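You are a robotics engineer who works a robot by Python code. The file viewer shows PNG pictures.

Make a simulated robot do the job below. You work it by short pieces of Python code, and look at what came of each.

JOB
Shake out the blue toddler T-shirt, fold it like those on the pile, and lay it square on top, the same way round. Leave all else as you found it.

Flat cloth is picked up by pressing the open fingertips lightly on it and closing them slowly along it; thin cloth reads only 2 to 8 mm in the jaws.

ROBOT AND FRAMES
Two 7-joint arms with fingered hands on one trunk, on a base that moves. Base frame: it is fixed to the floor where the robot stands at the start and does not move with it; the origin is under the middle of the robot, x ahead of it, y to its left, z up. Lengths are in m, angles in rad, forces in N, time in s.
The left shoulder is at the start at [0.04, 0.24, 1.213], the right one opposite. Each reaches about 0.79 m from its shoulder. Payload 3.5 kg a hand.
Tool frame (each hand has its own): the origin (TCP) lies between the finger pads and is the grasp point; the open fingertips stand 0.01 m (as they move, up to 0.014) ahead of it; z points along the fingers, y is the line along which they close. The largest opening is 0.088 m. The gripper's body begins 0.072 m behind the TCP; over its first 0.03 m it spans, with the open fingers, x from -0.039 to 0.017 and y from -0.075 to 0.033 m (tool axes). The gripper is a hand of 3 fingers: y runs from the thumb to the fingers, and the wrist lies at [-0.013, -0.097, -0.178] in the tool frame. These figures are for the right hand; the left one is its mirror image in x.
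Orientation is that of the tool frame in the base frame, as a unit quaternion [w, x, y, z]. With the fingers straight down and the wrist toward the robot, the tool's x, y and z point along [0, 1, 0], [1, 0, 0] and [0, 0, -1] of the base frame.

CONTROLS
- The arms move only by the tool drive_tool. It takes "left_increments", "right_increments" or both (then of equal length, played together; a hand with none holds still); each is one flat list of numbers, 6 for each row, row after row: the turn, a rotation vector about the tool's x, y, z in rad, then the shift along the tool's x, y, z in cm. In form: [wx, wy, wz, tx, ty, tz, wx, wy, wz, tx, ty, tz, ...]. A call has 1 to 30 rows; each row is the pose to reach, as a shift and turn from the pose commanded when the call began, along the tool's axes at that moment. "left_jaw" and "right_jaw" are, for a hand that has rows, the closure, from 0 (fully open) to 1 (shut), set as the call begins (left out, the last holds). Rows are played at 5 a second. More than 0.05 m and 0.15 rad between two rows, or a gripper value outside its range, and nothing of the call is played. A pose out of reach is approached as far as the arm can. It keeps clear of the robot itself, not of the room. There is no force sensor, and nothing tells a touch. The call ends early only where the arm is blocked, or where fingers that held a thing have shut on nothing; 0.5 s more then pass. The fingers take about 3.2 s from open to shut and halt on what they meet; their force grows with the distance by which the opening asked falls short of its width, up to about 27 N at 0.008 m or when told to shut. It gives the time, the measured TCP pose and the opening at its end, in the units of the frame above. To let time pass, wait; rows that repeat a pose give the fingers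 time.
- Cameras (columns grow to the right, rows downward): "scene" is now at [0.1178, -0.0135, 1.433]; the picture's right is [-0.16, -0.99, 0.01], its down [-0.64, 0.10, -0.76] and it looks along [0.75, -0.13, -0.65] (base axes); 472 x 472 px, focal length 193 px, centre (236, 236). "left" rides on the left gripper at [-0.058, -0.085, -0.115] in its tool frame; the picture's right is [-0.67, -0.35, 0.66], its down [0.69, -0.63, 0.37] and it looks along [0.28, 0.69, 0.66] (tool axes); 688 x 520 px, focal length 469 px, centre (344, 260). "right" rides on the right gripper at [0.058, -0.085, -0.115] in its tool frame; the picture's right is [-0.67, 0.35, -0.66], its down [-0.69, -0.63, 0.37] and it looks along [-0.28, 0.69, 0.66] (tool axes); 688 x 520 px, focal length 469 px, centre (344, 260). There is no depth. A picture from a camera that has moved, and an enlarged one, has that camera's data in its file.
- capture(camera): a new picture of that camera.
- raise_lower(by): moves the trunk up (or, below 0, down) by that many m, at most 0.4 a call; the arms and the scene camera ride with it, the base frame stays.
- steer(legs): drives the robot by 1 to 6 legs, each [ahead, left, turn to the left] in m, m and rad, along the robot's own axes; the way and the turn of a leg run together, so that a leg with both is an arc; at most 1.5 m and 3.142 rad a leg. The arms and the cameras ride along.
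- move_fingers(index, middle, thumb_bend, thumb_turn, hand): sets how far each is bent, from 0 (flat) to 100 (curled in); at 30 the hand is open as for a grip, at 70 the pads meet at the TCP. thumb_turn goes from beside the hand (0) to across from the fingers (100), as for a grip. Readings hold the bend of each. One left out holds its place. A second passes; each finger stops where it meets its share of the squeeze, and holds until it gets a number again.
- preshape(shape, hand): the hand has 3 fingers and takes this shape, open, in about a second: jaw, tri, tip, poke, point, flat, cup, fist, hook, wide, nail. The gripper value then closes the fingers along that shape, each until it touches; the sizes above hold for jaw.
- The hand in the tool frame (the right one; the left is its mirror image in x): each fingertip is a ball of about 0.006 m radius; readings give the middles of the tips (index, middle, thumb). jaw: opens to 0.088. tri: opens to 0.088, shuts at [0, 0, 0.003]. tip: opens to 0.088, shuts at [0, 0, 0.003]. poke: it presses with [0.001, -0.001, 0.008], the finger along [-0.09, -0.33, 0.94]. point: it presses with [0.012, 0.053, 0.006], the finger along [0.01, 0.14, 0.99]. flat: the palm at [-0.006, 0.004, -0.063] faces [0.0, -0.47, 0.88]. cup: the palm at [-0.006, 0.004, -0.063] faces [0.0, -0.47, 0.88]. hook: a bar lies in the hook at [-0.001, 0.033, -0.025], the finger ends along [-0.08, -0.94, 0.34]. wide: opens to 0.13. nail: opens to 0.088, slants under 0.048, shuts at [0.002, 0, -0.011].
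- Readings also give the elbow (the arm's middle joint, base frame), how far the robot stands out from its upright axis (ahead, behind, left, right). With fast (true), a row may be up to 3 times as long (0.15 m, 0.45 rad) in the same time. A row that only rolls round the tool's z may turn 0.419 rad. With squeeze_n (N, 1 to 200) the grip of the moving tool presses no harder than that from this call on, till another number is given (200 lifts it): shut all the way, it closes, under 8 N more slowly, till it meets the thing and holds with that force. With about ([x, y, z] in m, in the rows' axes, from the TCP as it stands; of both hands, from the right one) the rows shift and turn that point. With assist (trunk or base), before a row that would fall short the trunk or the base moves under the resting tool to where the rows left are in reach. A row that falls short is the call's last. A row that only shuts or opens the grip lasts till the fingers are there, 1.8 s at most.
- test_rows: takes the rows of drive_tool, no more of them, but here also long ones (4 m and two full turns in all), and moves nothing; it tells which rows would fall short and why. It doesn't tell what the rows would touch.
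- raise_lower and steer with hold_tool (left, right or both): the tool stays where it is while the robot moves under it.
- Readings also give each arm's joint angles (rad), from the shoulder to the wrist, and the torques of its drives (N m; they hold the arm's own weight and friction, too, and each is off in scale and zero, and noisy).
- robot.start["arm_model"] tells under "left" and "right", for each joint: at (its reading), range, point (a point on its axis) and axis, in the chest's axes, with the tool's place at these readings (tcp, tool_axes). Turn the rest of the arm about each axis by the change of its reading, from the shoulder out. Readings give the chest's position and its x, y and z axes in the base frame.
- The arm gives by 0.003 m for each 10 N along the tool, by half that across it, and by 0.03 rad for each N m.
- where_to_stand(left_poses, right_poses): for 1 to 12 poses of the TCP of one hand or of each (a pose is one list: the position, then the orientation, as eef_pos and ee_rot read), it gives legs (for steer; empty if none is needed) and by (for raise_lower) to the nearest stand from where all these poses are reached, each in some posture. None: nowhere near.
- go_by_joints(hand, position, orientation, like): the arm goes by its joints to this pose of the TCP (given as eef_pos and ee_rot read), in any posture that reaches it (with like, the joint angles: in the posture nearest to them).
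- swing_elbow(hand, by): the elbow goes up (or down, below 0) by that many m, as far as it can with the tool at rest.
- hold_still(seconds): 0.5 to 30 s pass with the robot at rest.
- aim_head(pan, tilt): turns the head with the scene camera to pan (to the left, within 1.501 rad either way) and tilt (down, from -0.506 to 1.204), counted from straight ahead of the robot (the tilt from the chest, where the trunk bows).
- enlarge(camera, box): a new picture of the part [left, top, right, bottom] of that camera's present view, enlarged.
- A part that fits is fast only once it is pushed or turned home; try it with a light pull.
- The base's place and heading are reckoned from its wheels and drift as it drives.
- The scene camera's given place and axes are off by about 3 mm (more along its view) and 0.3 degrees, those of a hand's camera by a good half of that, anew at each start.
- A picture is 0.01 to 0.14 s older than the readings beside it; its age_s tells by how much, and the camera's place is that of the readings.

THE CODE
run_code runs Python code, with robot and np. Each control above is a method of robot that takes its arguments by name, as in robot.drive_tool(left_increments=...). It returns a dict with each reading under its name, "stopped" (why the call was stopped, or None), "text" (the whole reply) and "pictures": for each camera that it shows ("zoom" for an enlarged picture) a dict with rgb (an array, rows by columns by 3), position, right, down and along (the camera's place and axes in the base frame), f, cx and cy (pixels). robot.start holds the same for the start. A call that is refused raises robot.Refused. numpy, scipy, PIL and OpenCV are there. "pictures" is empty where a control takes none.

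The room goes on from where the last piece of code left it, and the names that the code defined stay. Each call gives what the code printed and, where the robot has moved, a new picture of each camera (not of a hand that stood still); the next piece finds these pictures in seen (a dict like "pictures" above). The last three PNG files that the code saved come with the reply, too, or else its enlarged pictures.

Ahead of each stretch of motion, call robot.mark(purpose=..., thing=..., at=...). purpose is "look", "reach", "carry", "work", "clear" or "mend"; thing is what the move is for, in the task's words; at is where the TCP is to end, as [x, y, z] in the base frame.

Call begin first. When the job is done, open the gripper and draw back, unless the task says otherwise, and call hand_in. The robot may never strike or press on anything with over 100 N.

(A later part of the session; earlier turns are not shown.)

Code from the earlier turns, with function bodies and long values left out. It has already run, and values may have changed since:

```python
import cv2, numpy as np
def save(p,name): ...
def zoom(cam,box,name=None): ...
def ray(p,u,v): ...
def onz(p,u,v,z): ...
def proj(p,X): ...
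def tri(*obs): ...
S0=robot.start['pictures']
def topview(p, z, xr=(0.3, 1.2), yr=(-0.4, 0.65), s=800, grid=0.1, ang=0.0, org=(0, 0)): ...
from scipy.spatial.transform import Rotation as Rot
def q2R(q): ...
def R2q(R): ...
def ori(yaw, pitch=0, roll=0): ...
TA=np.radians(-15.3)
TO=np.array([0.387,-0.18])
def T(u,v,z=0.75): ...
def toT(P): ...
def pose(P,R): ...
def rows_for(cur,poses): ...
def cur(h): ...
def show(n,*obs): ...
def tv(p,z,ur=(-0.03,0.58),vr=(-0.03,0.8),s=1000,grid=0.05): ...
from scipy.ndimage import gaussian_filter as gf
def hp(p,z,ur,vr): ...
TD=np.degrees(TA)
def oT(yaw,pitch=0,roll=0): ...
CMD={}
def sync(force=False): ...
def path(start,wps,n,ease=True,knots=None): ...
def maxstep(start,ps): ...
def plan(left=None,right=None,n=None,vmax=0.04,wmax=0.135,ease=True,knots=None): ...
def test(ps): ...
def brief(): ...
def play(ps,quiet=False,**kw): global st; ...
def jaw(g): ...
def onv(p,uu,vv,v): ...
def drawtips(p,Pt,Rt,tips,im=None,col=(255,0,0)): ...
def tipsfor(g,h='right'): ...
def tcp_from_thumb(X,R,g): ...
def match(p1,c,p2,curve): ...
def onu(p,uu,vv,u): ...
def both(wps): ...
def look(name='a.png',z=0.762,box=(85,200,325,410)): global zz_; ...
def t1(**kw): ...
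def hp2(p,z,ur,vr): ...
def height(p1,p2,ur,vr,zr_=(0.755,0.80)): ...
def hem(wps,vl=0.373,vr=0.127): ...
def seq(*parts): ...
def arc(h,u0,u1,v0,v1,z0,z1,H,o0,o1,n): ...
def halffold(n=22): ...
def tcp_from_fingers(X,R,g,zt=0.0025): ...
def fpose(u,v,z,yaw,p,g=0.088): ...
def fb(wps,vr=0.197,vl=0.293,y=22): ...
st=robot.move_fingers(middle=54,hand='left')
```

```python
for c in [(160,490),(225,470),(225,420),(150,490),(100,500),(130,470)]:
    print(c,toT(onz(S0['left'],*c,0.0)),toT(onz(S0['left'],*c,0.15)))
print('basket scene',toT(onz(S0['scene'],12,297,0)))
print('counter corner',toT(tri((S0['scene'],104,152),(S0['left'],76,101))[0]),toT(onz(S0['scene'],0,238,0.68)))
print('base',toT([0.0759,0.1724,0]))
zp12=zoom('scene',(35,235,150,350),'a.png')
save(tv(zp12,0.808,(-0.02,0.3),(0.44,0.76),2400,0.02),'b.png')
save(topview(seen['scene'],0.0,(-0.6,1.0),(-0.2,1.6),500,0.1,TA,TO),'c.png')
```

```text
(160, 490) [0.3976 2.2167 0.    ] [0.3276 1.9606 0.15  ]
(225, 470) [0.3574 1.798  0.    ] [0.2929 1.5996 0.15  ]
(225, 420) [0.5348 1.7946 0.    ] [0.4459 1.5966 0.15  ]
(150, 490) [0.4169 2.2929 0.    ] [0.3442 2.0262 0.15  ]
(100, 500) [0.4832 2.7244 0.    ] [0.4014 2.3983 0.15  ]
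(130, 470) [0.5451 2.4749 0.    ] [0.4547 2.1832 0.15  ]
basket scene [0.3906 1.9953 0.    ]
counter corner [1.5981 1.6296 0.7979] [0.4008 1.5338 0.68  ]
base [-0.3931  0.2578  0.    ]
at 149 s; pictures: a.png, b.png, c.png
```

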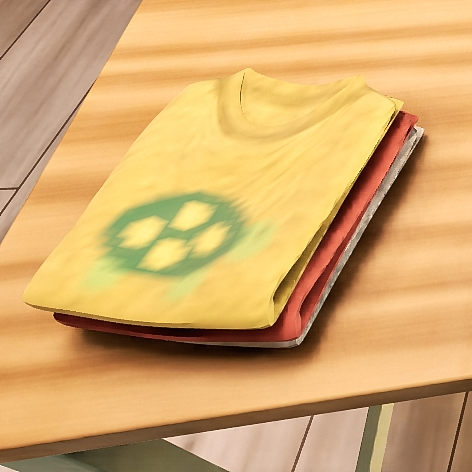

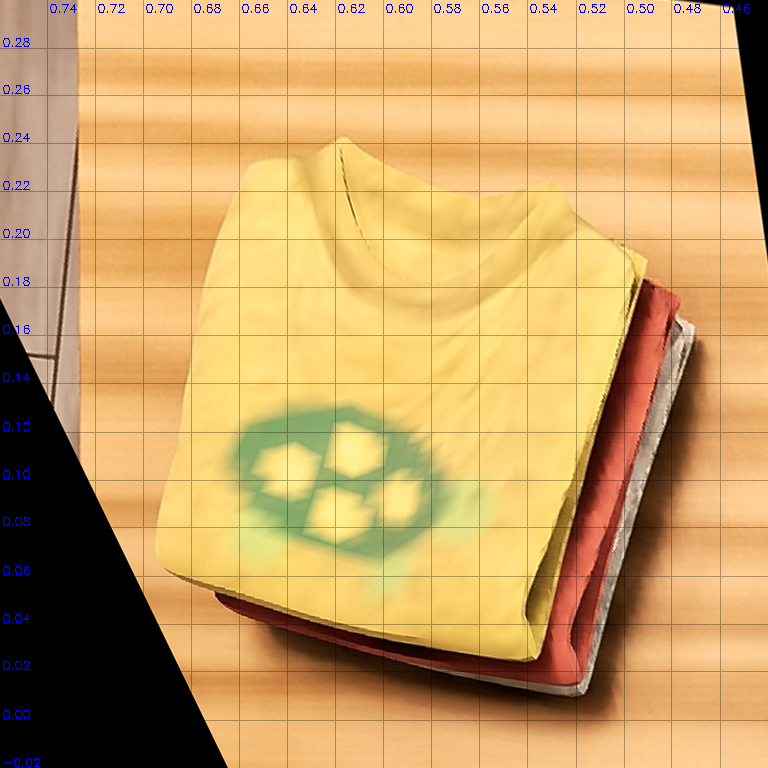

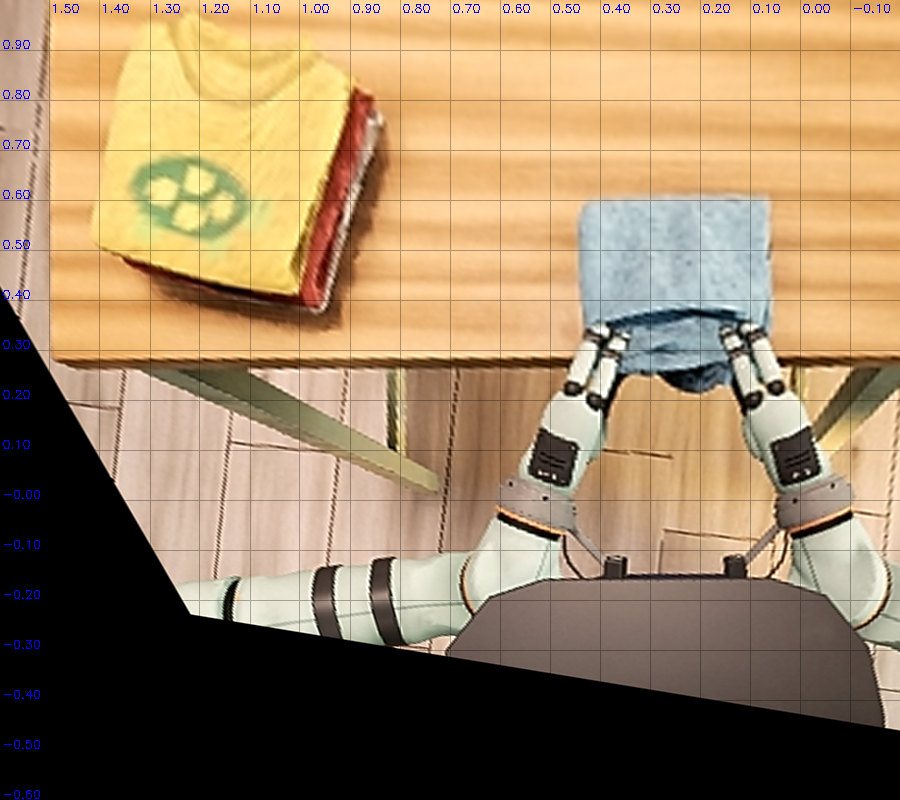

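```python
RT=Rot.from_euler('z',TA).as_matrix()
OFF={'right':np.array([0.005,0.023,0.0]),'left':np.array([-0.004,0.022,0.0])}
PIN={h:CMD[h][0]+CMD[h][1]@OFF[h] for h in OFF}
C0=(PIN['left']+PIN['right'])/2;print(toT(C0),{h:toT(PIN[h]) for h in PIN})
REL={h:(RT.T@(PIN[h]-C0),RT.T@CMD[h][1]) for h in OFF}
def pair(u,v,z,phi,yaw=0,spread=0):
    G=Rot.from_euler('z',TD+yaw,degrees=True).as_matrix()@Rot.from_euler('y',-phi,degrees=True).as_matrix()
    out={}
    for h,s in (('left',1),('right',-1)):
        R=G@REL[h][1];X=T(u,v,z)+G@(REL[h][0]+np.array([0,s*spread/2,0]))
        out[h]=(X-R@OFF[h],R)
    return out
def pairs(wps): 
    q=[pair(*w) for w in wps];return {h:[p[h] for p in q] for h in ('left','right')}
vv=toT(C0)[1]
ps=plan(**pairs([(0.003,vv,0.85,-12,0,0.008),(0.025,vv,0.93,-35,0,0.012),(0.03,vv,1.0,-55,0,0.012)]),vmax=0.025)
tt=test(ps).split('\n')[0];print(len(ps['left']),tt)
if tt.startswith('every'):
    robot.mark(purpose="carry",thing="folded blue T-shirt, to the top of the pile",at=[float(v) for v in T(0.17,0.535,0.84)])
    play(ps)
    print(st['left_fingertips'],st['right_fingertips'])
    za=zoom('scene',(140,200,300,360),'b.png')
```

```text
[-0.009   0.2456  0.7915] {'right': array([-0.009,  0.203,  0.792]), 'left': array([-0.0091,  0.2881,  0.7911])}
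11 left hand would fall short: row 6, 7, 8, 9, 10, 11 (row 6: joint 4 at its end (1 is at the shoulder); short by 0.02 m and 0.105 rad; another posture of the arm reaches the last pose; with assist the robot looks for a place from which the rows are in reach)
at 149 s; pictures: scene
```

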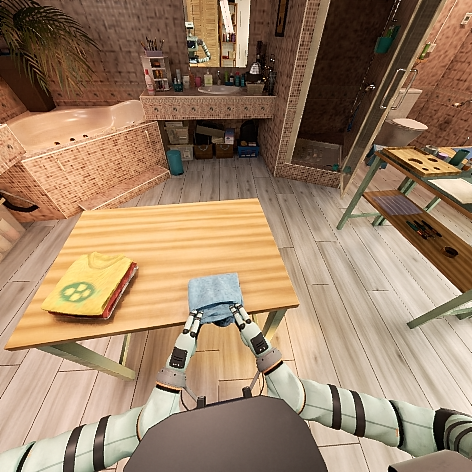

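```python
for wps in ([(0.015,vv,0.835,-20,0,0.008),(0.045,vv,0.91,-50,0,0.012),(0.05,vv,1.0,-70,0,0.012)],
            [(0.02,vv,0.835,-18,0,0.008),(0.06,vv,0.91,-45,0,0.012),(0.07,vv,1.0,-65,0,0.012)],
            [(0.03,vv,0.835,-15,0,0.008),(0.08,vv,0.91,-40,0,0.012),(0.10,vv,1.0,-60,0,0.012)]):
    ps=plan(**pairs(wps),vmax=0.025);print(len(ps['left']),test(ps).split('\n')[:2])
```

```text
14 ['every row is in reach', 'left fingertips at the last pose, as now bent (base frame): [[0.516, 0.088, 0.996], [0.517, 0.101, 0.992], [0.506, 0.092, 1.006]]']
13 ['every row is in reach', 'left fingertips at the last pose, as now bent (base frame): [[0.535, 0.082, 0.997], [0.537, 0.096, 0.992], [0.525, 0.087, 1.005]]']
13 ['every row is in reach', 'left fingertips at the last pose, as now bent (base frame): [[0.564, 0.074, 0.997], [0.567, 0.088, 0.993], [0.553, 0.079, 1.005]]']
at 149 s; pictures: scene
```

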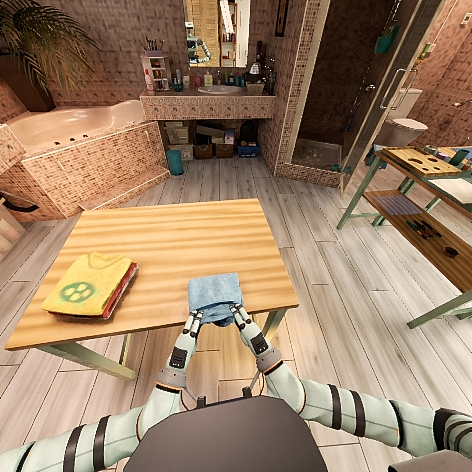

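```python
ps=plan(**pairs([(0.015,vv,0.835,-20,0,0.008),(0.045,vv,0.91,-50,0,0.012),(0.05,vv,1.0,-70,0,0.012)]),vmax=0.025)
robot.mark(purpose="carry",thing="folded blue T-shirt, to the top of the pile",at=[float(v) for v in T(0.17,0.535,0.84)])
play(ps)
print(st['left_fingertips'],st['right_fingertips'])
za=zoom('scene',(140,190,300,350),'b.png')
```

```text
left T [0.0267 0.3014 1.0034] gap 0.0 elbow [-0.0528  0.6325  1.029 ] q [1.206, 0.77, -0.572, 2.278, 1.854, -2.105, 2.114]
right T [0.0267 0.1882 1.003 ] gap 0.0004 elbow [-0.0637 -0.1273  1.007 ] q [1.108, 0.763, -0.45, 2.307, 1.915, -2.213, 2.107]
t 152.1 stopped None
[[-0.0047, 0.0278, 0.0035], [0.0096, 0.0242, 0.0031], [-0.0073, 0.015, -0.0041]] [[0.005, 0.0308, 0.0042], [-0.0103, 0.0256, 0.0032], [0.0065, 0.0166, -0.0034]]
at 152 s; pictures: scene, right, left, b.png
```

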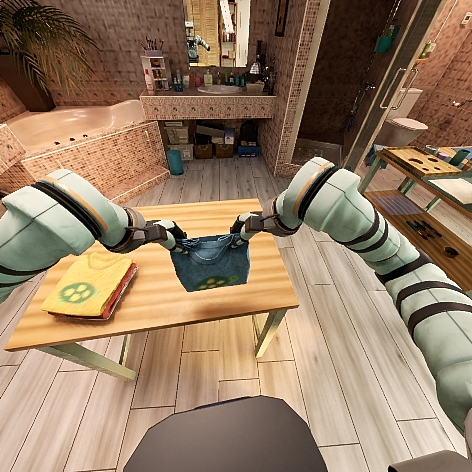

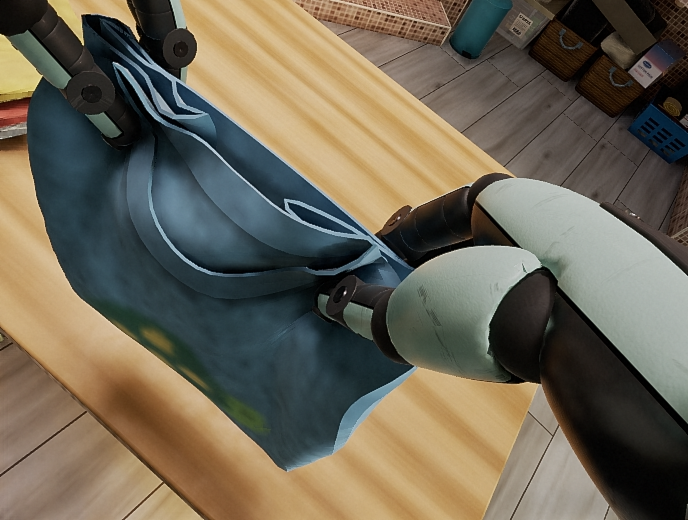

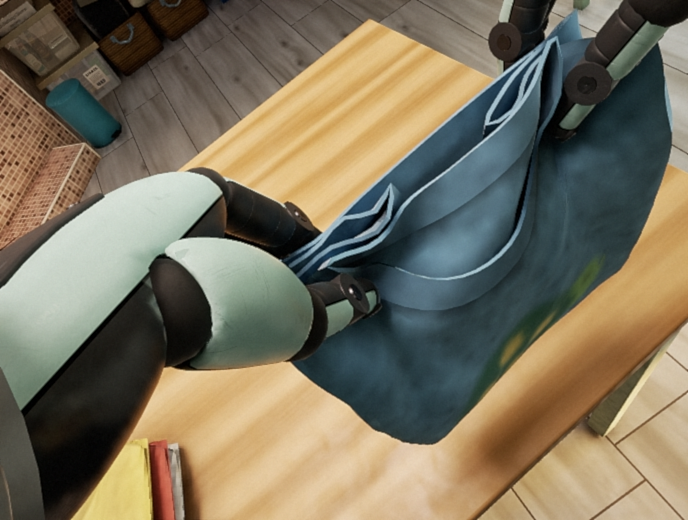

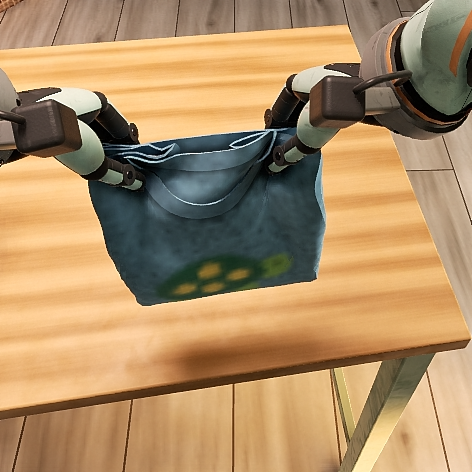

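```python
S13=dict(seen)
show('botR',(S13['right'],287,470),(za,318,279))
show('botR',(S13['right'],287,470),(S13['left'],621,268))
show('botL',(S13['left'],432,445),(za,142,305))
show('botL',(S13['left'],432,445),(S13['right'],80,294))
show('neckR',(S13['right'],378,245),(S13['left'],553,38))
show('neckL',(S13['right'],113,63),(S13['left'],320,268))
show('print',(S13['right'],155,340),(S13['left'],512,348))
# poses of the laying for where_to_stand
PY=-13.0
pa=np.array([np.cos(np.radians(PY)),np.sin(np.radians(PY))]);pb=np.array([-pa[1],pa[0]])
NEAR=np.array([0.041,0.614])   # middle of the pile's near (fold) edge
def onpile(s,z,phi,lat=0,spread=0.012): q=NEAR+s*pa+lat*pb;return (q[0],q[1],z,phi,PY,spread)
q=[pair(*onpile(0.0,0.97,-75)),pair(*onpile(0.08,0.91,-95)),pair(*onpile(0.15,0.835,-112)),pair(*onpile(0.21,0.85,-112))]
print(robot.where_to_stand(left_poses=[pose(*p['left']) for p in q],right_poses=[pose(*p['right']) for p in q])['text'])
for p in q:
    print({h:toT(p[h][0]+p[h][1]@np.array([0.013*(1 if h=='left' else -1),-0.097,-0.178])) for h in p})
```

```text
botR [ 0.4515 -0.0316  0.8718] T [0.0231 0.1601 0.8718] [0.0001 0.0001]
botR [ 0.4523 -0.0322  0.8678] T [0.024  0.1598 0.8678] [0.0001 0.0001]
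botL [0.4889 0.1126 0.8705] T [0.0211 0.3092 0.8705] [0.0005 0.0005]
botL [0.4863 0.1126 0.878 ] T [0.0185 0.3085 0.878 ] [0.0009 0.0009]
neckR [ 0.4839 -0.0042  1.0369] T [0.0471 0.1952 1.0369] [0.0001 0.0001]
neckL [0.5057 0.0949 1.0297] T [0.0419 0.2965 1.0297] [0.0008 0.0008]
print [0.469  0.0567 0.919 ] T [0.0167 0.2499 0.919 ] [0.0012 0.0012]
legs: [[0.075, 0.375, 0.0], [0.0, 0.0, -0.262]]
by: -0.1
{'left': array([0.0115, 0.769 , 1.1515]), 'right': array([-0.0537,  0.4866,  1.1515])}
{'left': array([0.1536, 0.7361, 1.1023]), 'right': array([0.0884, 0.4538, 1.1023])}
{'left': array([0.2765, 0.7078, 1.0182]), 'right': array([0.2113, 0.4254, 1.0182])}
{'left': array([0.335 , 0.6943, 1.0332]), 'right': array([0.2698, 0.4119, 1.0332])}
at 153 s; pictures: scene
```

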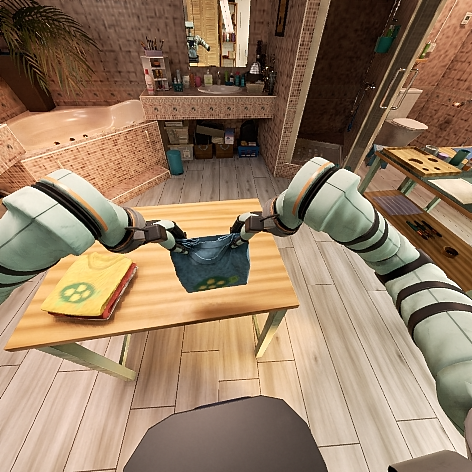

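```python
st=robot.steer(legs=[[0.032,0.457,-0.23]]);sync(True);brief();print(st['robot x, y, heading'],toT(st['robot x, y, heading']))
za=zoom('scene',(130,200,310,380),'b.png')
save(tv(za,0.808,(-0.02,0.3),(0.44,0.76),2400,0.02),'a.png')
```

```text
left T [0.1059 0.6612 1.0031] gap 0.0 elbow [0.1024 1.0015 1.028 ] q [1.201, 0.768, -0.571, 2.276, 1.85, -2.101, 2.11]
right T [0.0803 0.5509 1.0029] gap 0.0004 elbow [-0.0793  0.2634  1.007 ] q [1.108, 0.763, -0.45, 2.306, 1.915, -2.213, 2.105]
t 156.7 stopped None
[0.2708, 0.5898, -0.488] [-0.3152  0.7119 -0.488 ]
at 157 s; pictures: scene, right, left, b.png, a.png
```

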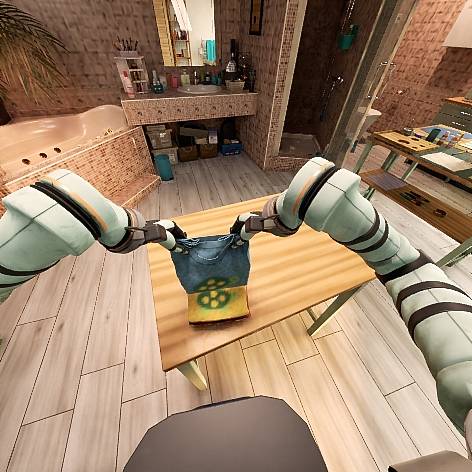

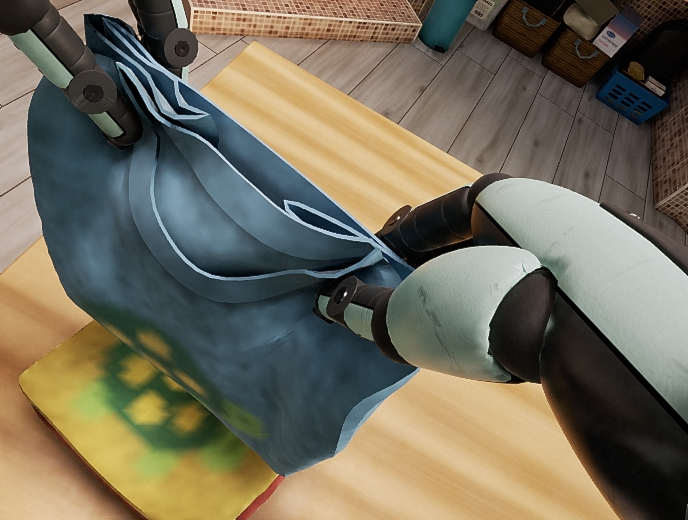

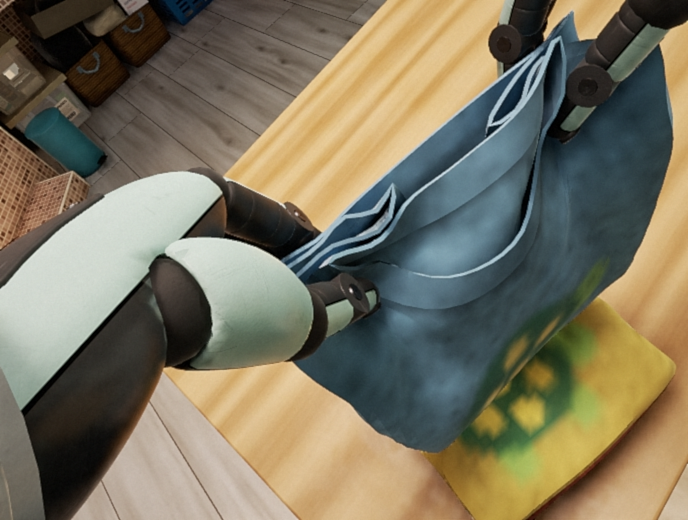

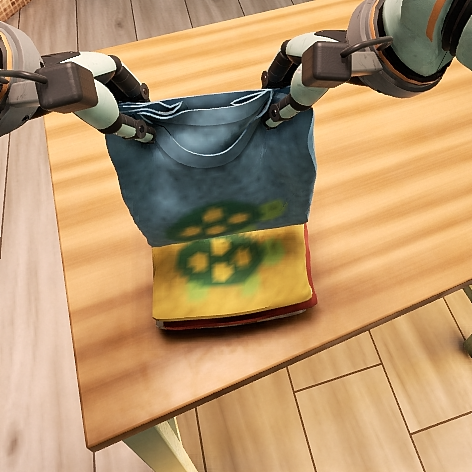

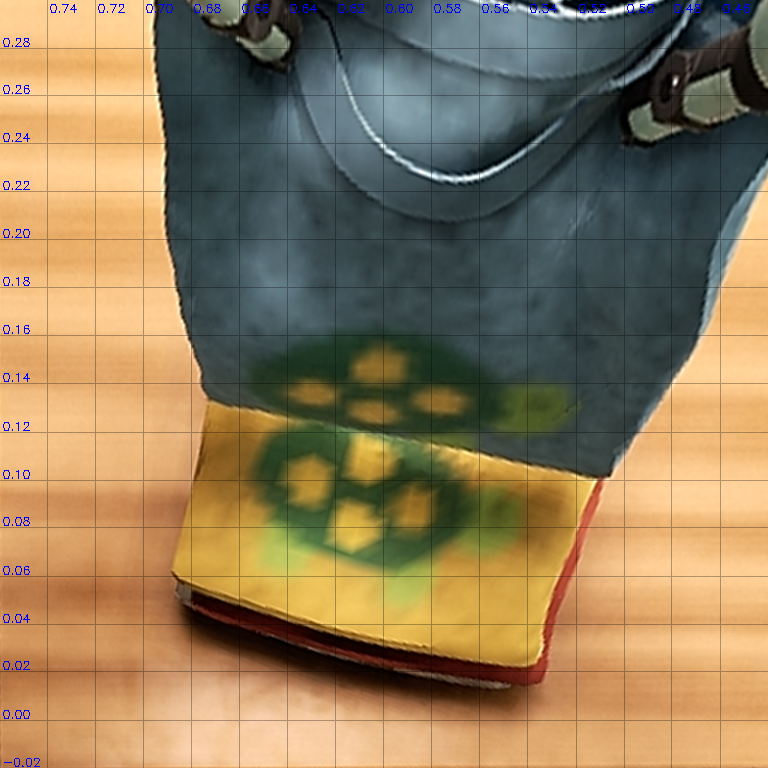

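```python
S14=dict(seen)
a=show('nl',(S14['right'],19,380),(za,153,318))
b=show('nr',(S14['left'],676,366),(za,312,297))
print('plane nl',toT(onz(S14['right'],19,380,0.808)),'nr',toT(onz(S14['left'],676,366,0.808)))
for c in [(95,320),(150,517),(240,515),(275,478)]: print('R',toT(onz(S14['right'],*c,0.808)))
for c in [(600,298),(430,455),(470,518),(570,485)]: print('L',toT(onz(S14['left'],*c,0.808)))
print('print',height(S14['right'],S14['left'],(0.055,0.095),(0.57,0.65),(0.79,0.83)))
for c in [(85,452),(472,283),(45,115)]: print('table',toT(onz(za,*c,0.76)))
for c in [(0,447),(472,375)]: print('table before',toT(onz(zp12,*c,0.76)))
for c in [(140,0),(0,245)]: print('table before',toT(onz(zp12,*c,0.76)))
```

```text
nl [0.6214 0.4672 0.8177] T [0.0553 0.6861 0.8177] [0.0021 0.0021]
nr [0.5498 0.3332 0.813 ] T [0.0217 0.5379 0.813 ] [0.0002 0.0002]
plane nl [0.055  0.6881 0.808 ] nr [0.0213 0.5361 0.808 ]
R [0.1085 0.6771 0.808 ]
R [0.0245 0.576  0.808 ]
R [0.0471 0.5286 0.808 ]
R [0.0752 0.5186 0.808 ]
L [0.0776 0.5157 0.808 ]
L [0.1129 0.6717 0.808 ]
L [0.0728 0.6863 0.808 ]
L [0.0373 0.6346 0.808 ]
print (np.float64(0.811), np.float64(0.87))
table [-0.0126  0.7728  0.76  ]
table [-0.0124  0.35    0.76  ]
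table [0.4131 0.7716 0.76  ]
table before [-0.0057  0.703   0.76  ]
table before [-0.0044  0.4267  0.76  ]
table before [0.385  0.7763 0.76  ]
table before [0.1378 0.7727 0.76  ]
at 157 s; pictures: none, as the robot has not moved
```

```python
NEAR=np.array([0.037,0.612])
def lay(s,z,phi,tilt,lat=0.0,spread=0.012,skew=0.006):
    # tilt: the packet's lean from upright (deg); skew shifts the right grip down the packet
    p=pair(*onpile(s,z,phi,lat,spread))
    up=np.cos(np.radians(tilt))*np.array([0,0,1.])+np.sin(np.radians(tilt))*(RT@np.array([*pa,0]))
    return {'left':(p['left'][0]+up*skew/2,p['left'][1]),'right':(p['right'][0]-up*skew/2,p['right'][1])}
def lays(wps):
    q=[lay(*w) for w in wps];return {h:[p[h] for p in q] for h in ('left','right')}
ps=plan(**lays([(0.058,0.968,-100,20)]),vmax=0.02,wmax=0.11)
full=seq(dict(**lays([(0.058,0.968,-100,20)])),dict(**lays([(0.075,0.94,-104,30),(0.12,0.895,-110,55),(0.15,0.84,-112,85),(0.2,0.845,-110,90)])))
print(test(full).split('\n')[:2])
tt=test(ps).split('\n')[0];print(len(ps['left']),tt)
if tt.startswith('every'):
    play(ps)
    za=zoom('scene',(150,230,290,370),'b.png')
```

```text
['every row is in reach', 'left fingertips at the last pose, as now bent (base frame): [[0.785, 0.344, 0.84], [0.788, 0.359, 0.837], [0.784, 0.347, 0.853]]']
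6 every row is in reach
left T [0.088  0.6567 0.9846] gap 0.0 elbow [0.1094 0.991  1.04  ] q [1.267, 0.761, -0.668, 1.979, 2.274, -2.07, 2.121]
right T [0.0615 0.5466 0.9783] gap 0.0004 elbow [-0.0791  0.2552  1.0209] q [1.147, 0.813, -0.546, 2.03, 2.325, -2.166, 2.11]
t 161.5 stopped None
at 162 s; pictures: scene, right, left, b.png
```

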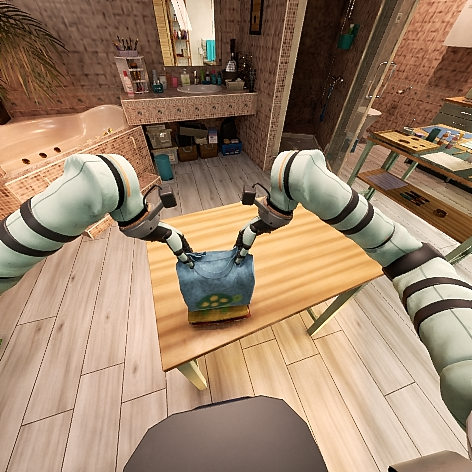

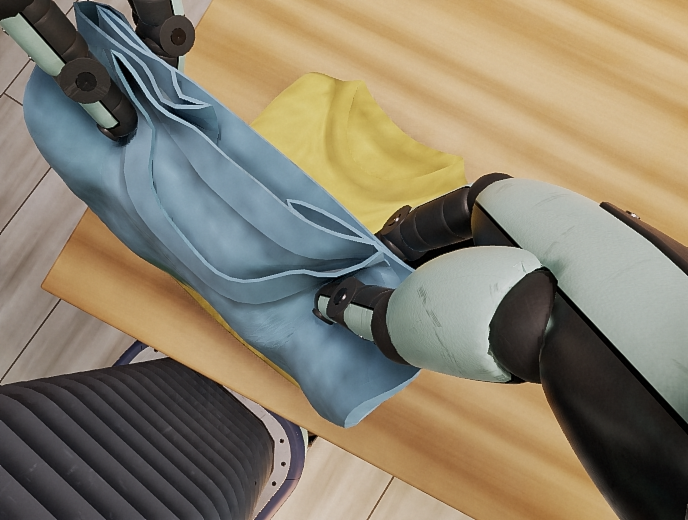

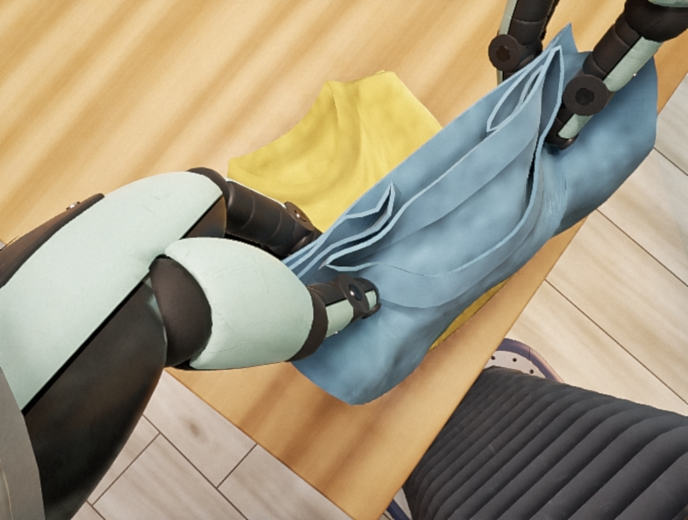

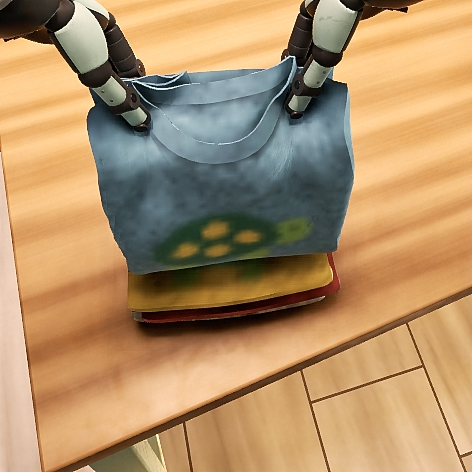

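```python
S15=dict(seen)
def toP(X): d=toT(X)[:2]-NEAR;return np.array([d@pa,d@pb,X[2]])
for nm,o in dict(yNeckL=((S15['right'],362,80),(S15['left'],228,160)),yNeckR=((S15['right'],462,155),(S15['left'],331,82)),
                 bNeckL=((S15['right'],113,52),(S15['left'],323,265)),bNeckR=((S15['right'],378,247),(S15['left'],560,46)),
                 shR=((S15['right'],347,428),(za,352,178))).items():
    X,e=tri(*o);print(nm,toP(X),np.round(e,4))
print('y fl',toP(onz(S15['right'],305,73,0.806)),'y fr',toP(onz(S15['left'],392,72,0.806)))
for z in (0.825,0.835,0.845): print(z,toP(onz(za,131,273,z)),toP(onz(za,338,250,z)),toP(onz(za,240,261,z)))
print('yellow near',toP(onz(za,128,305,0.808)),toP(onz(za,333,280,0.808)))
```

```text
yNeckL [0.1924 0.0453 0.8113] [0.0003 0.0003]
yNeckR [ 0.1865 -0.0462  0.8249] [0.002 0.002]
bNeckL [0.0661 0.049  0.999 ] [0.0005 0.0005]
bNeckR [ 0.0713 -0.0516  1.0018] [0. 0.]
shR [ 0.0184 -0.0841  0.9376] [0.0022 0.0022]
y fl [0.1711 0.0828 0.806 ] y fr [ 0.1688 -0.092   0.806 ]
0.825 [0.0249 0.0751 0.825 ] [ 0.0199 -0.0826  0.825 ] [ 0.0222 -0.0066  0.825 ]
0.835 [0.0206 0.0737 0.835 ] [ 0.0157 -0.0808  0.835 ] [ 0.018  -0.0064  0.835 ]
0.845 [0.0163 0.0722 0.845 ] [ 0.0115 -0.0791  0.845 ] [ 0.0137 -0.0062  0.845 ]
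yellow near [0.0081 0.0797 0.808 ] [ 0.004  -0.0767  0.808 ]
at 162 s; pictures: none, as the robot has not moved
```

```python
ps=seq(dict(**lays([(0.037,0.962,-100,20,0.002)]),n=4),
       dict(**lays([(0.04,0.948,-101,22,0.002),(0.08,0.931,-105,35,0.002),(0.122,0.893,-109,55,0.001),(0.146,0.856,-112,75,0.001),(0.153,0.838,-112,85,0.001)]),vmax=0.018))
tt=test(ps).split('\n')[0];print(len(ps['left']),tt)
def pv(p,z,name):
    save(topview(p,z,(-0.05,0.26),(-0.155,0.155),2400,0.02,TA+np.radians(PY),T(*NEAR)[:2]),name)
if tt.startswith('every'):
    play(ps)
    za=zoom('scene',(155,225,285,355),'b.png');pv(za,0.825,'a.png')
```

```text
17 every row is in reach
left T [0.1863 0.6345 0.8556] gap 0.0 elbow [0.0943 0.9247 0.981 ] q [1.169, 0.478, -0.675, 1.264, 2.1, -2.079, 1.618]
right T [0.1553 0.5264 0.8545] gap 0.0004 elbow [-0.0588  0.325   0.961 ] q [1.068, 0.51, -0.539, 1.349, 2.117, -2.225, 1.67]
t 165.7 stopped None
at 166 s; pictures: scene, right, left, b.png, a.png
```

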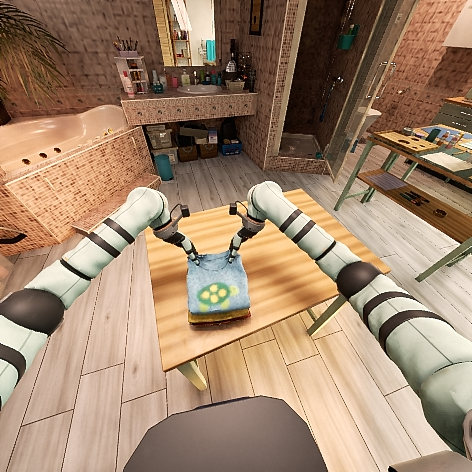

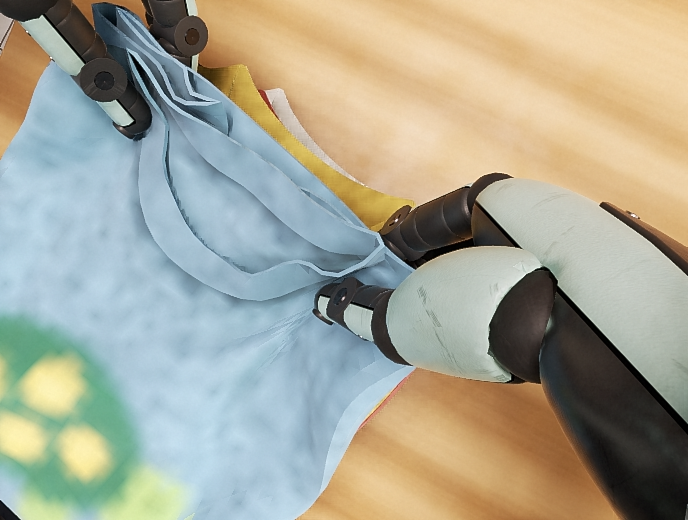

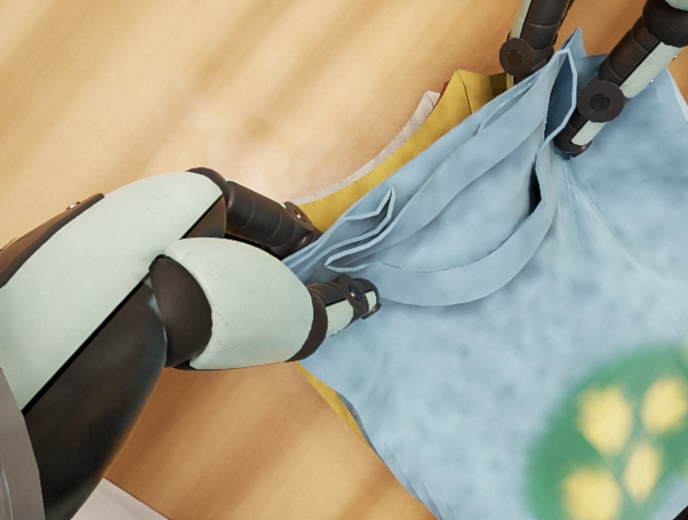

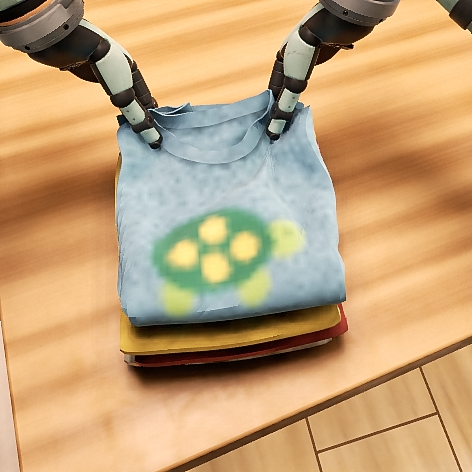

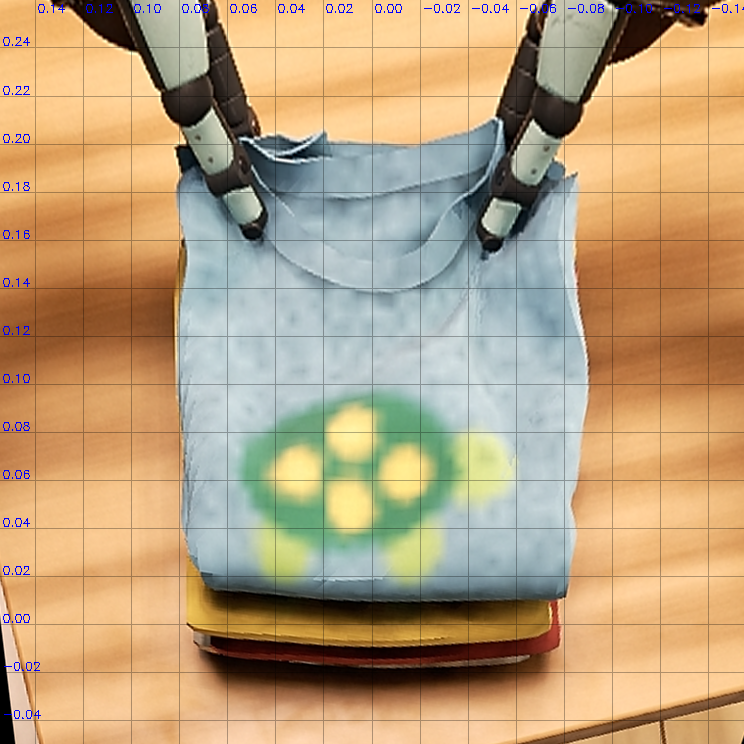

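```python
robot.mark(purpose="clear",thing="folded blue T-shirt on the pile",at=[float(v) for v in lay(0.215,0.88,-105,90,0.001,0.06)['right'][0]])
ps=seq(dict(**lays([(0.153,0.837,-112,90,0.001)]),n=7,ease=False),
       dict(**lays([(0.185,0.836,-112,90,0.001,0.026),(0.207,0.838,-112,90,0.001,0.04),(0.218,0.875,-105,90,0.001,0.07)]),vmax=0.014))
tt=test(ps).split('\n')[0];print(len(ps['left']),tt)
if tt.startswith('every'):
    play(ps,left_jaw=jaw(0.045),right_jaw=jaw(0.045))
    print(st['left_fingertips'],st['right_fingertips'])
    za=zoom('scene',(155,225,285,355),'b.png');pv(za,0.825,'a.png')
```

```text
17 every row is in reach
left T [0.2557 0.6497 0.8887] gap 0.0452 elbow [0.1097 0.9102 1.015 ] q [1.29, 0.475, -0.593, 1.045, 2.032, -2.096, 1.435]
right T [0.211  0.4831 0.8887] gap 0.0445 elbow [-0.0349  0.3284  1.    ] q [1.21, 0.52, -0.483, 1.127, 2.056, -2.213, 1.473]
t 170.4 stopped None
[[-0.0044, 0.0281, 0.0042], [0.0089, 0.0295, 0.0029], [0.0003, -0.0283, 0.0034]] [[0.0051, 0.0284, 0.0027], [-0.0092, 0.0281, 0.0038], [0.0002, -0.029, 0.0035]]
at 170 s; pictures: scene, right, left, b.png, a.png
```

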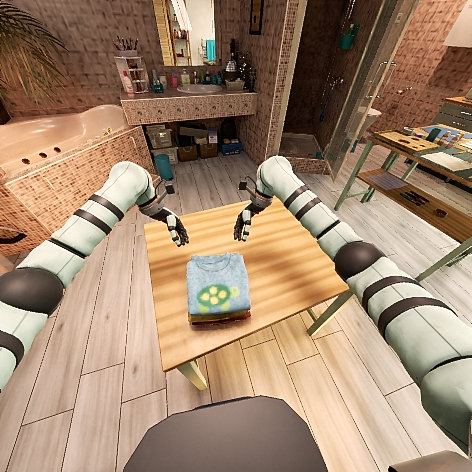

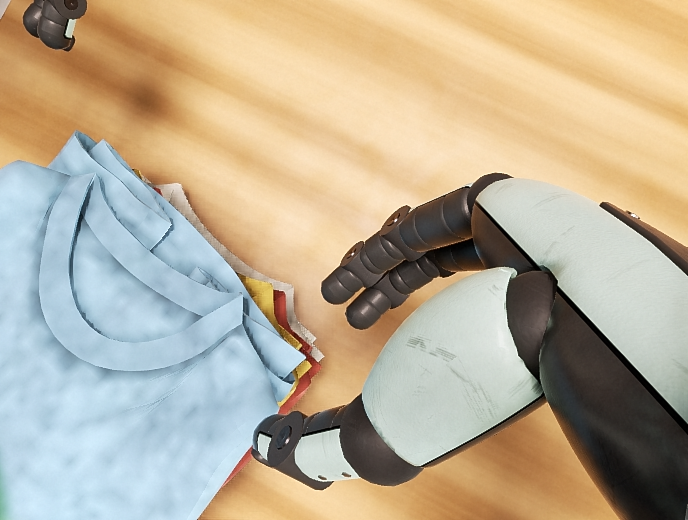

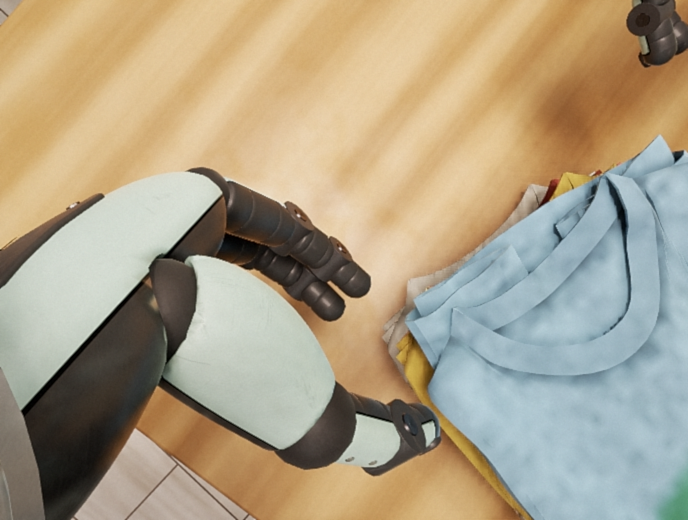

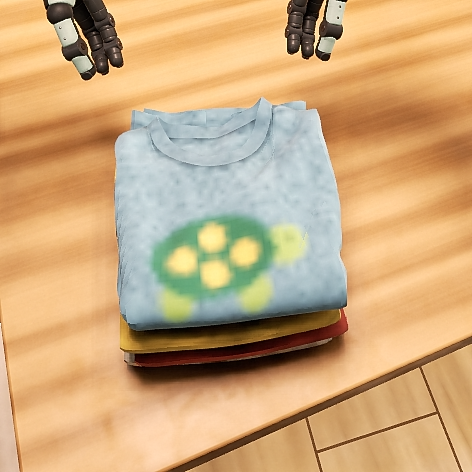

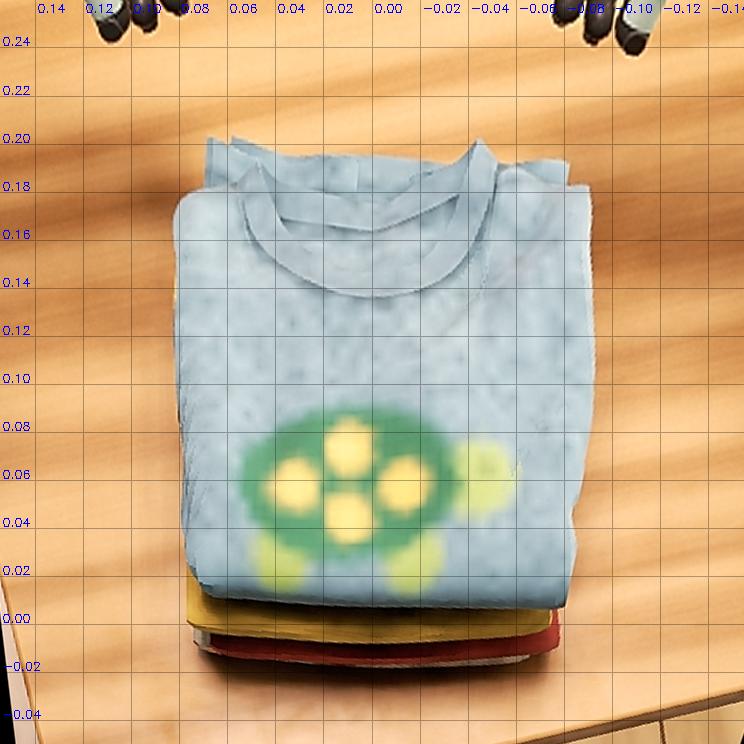

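```python
S16=dict(seen)
for nm,o in dict(bNeckL=((S16['right'],94,173),(S16['left'],453,308)),bNeckR=((S16['right'],243,295),(S16['left'],606,173)),
                 hemL=((S16['right'],77,131),(S16['left'],406,322)),hemR=((S16['right'],305,357),(S16['left'],660,135)),
                 shL=((S16['right'],20,161),(S16['left'],429,388))).items():
    X,e=tri(*o);print(nm,toP(X),np.round(e,4))
def hP(p1,p2,sr,lr):
    zz=np.arange(0.81,0.87,0.001);cs=[]
    for z in zz:
        ims=[]
        for p in (p1,p2):
            im=topview(p,z,sr,lr,2000,0,TA+np.radians(PY),T(*NEAR)[:2]).astype(float).mean(-1);a=gf(im,2)-gf(im,10);ims.append(a[8:-8,8:-8].ravel())
        cs.append(np.corrcoef(*ims)[0,1])
    return round(zz[np.argmax(cs)],3),round(max(cs),2)
print('collar',hP(S16['right'],S16['left'],(0.13,0.17),(-0.03,0.03)))
print('chest',hP(S16['right'],S16['left'],(0.095,0.13),(-0.025,0.025)))
zprev=zoom('scene',(180,245,260,335),'a.png')
print('print (while held)',hP(S15['right'],S15['left'],(0.03,0.09),(-0.03,0.03)))
print('print scene/left',hP(za,S16['left'],(0.075,0.12),(-0.02,0.02)))
zoom('right',[0,110,340,420],'b.png');zoom('left',[370,120,688,420],'c.png');
```

```text
bNeckL [0.183  0.0454 0.8361] [0.0007 0.0007]
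bNeckR [ 0.1859 -0.0455  0.8417] [0.0003 0.0003]
hemL [0.1921 0.0654 0.8356] [0.0003 0.0003]
hemR [ 0.1814 -0.083   0.8338] [0.0002 0.0002]
shL [0.1643 0.0761 0.8372] [0.0001 0.0001]
collar (np.float64(0.828), np.float64(0.61))
chest (np.float64(0.843), np.float64(0.38))
print (while held) (np.float64(0.853), np.float64(0.11))
print scene/left (np.float64(0.85), np.float64(0.23))
at 170 s; pictures: a.png, b.png, c.png
```

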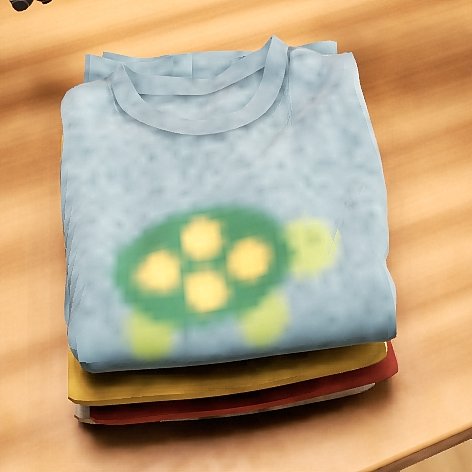

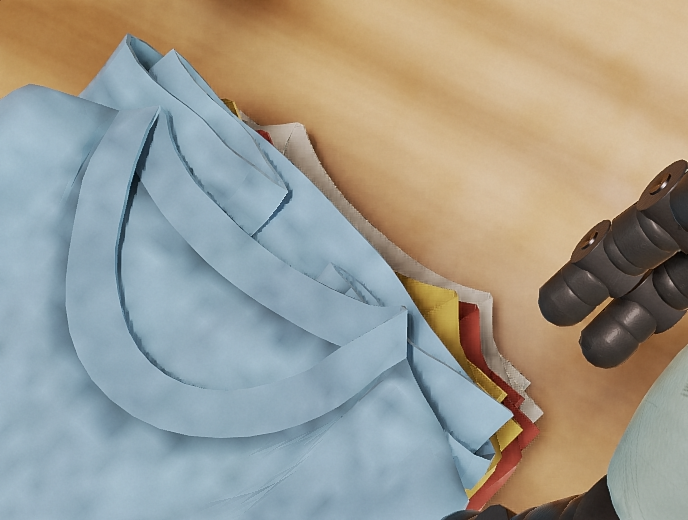

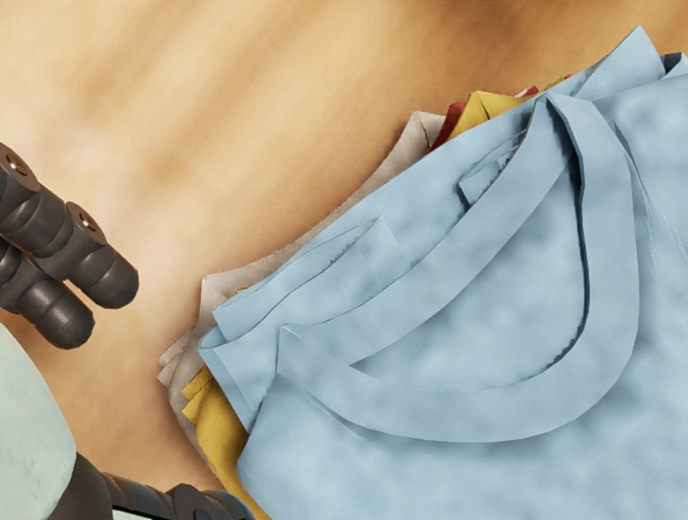

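```python
def camat(h,P,R):
    p=S16[h];P1,R1=cur(h);M=R@R1.T
    return dict(position=P+M@(np.array(p['position'])-P1),right=M@p['right'],down=M@p['down'],along=M@p['along'],f=p['f'],cx=p['cx'],cy=p['cy'])
pp=lay(0.153,0.838,-112,85,0.001)
cR,cL=camat('right',*pp['right']),camat('left',*pp['left'])
for nm,a,b in [('top spot',(52,385),(603,418)),('right spot',(85,452),(665,402)),('bottom spot',(20,437),(640,465))]:
    X,e=tri((cR,*a),(cL,*b));print(nm,toP(X),np.round(e,4))
print(toP(onz(zprev,90,372,0.82)),toP(onz(zprev,395,338,0.82)),toP(onz(zprev,69,398,0.806)),toP(onz(zprev,386,358,0.806)))
for c in [(156,270),(202,237),(248,259),(205,291)]: print(toP(onz(zprev,*c,0.845)))
```

```text
top spot [0.0628 0.0085 0.8521] [0.0017 0.0017]
right spot [ 0.0489 -0.0147  0.8487] [0.0012 0.0012]
bottom spot [0.0372 0.0074 0.8496] [0.0017 0.0017]
[0.0139 0.0678 0.82  ] [ 0.0088 -0.0805  0.82  ] [0.0085 0.0797 0.806 ] [ 0.005  -0.0763  0.806 ]
[0.049  0.0326 0.845 ]
[0.0633 0.0091 0.845 ]
[ 0.0483 -0.0124  0.845 ]
[0.0348 0.0099 0.845 ]
at 170 s; pictures: none, as the robot has not moved
```

```python
robot.mark(purpose="work",thing="folded blue T-shirt, pat flat on the pile",at=[float(v) for v in T(*(NEAR+0.03*pa),0.82)])
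st=robot.preshape(shape='flat',hand='right');st=robot.preshape(shape='flat',hand='left');sync()
print(st['left_fingertips'],st['right_fingertips'],st['left_bend'])
nrm=np.array([0,-0.47,0.88]);palm=np.array([-0.006,0.004,-0.063])
for t in st['right_fingertips']: print((np.array(t)-palm)@nrm,(np.array(t)-palm)@np.array([0,0.88,0.47]))
save(robot.capture(camera='right')['pictures']['right'],'a.png')
zoom('scene',(130,160,300,330),'b.png');
```

```text
[[-0.009, 0.0777, -0.0171], [0.0091, 0.0849, -0.0108], [-0.0386, 0.0437, -0.0382]] [[0.01, 0.0811, -0.0216], [-0.0093, 0.0892, -0.016], [0.0342, 0.0475, -0.0399]] [3.0, 5.0, 72.0, 20.0]
0.0001950000000000012 0.08730600000000001
0.001316000000000004 0.097066
-0.00011699999999999562 0.04913699999999999
at 172 s; pictures: scene, right, left, a.png, b.png
```

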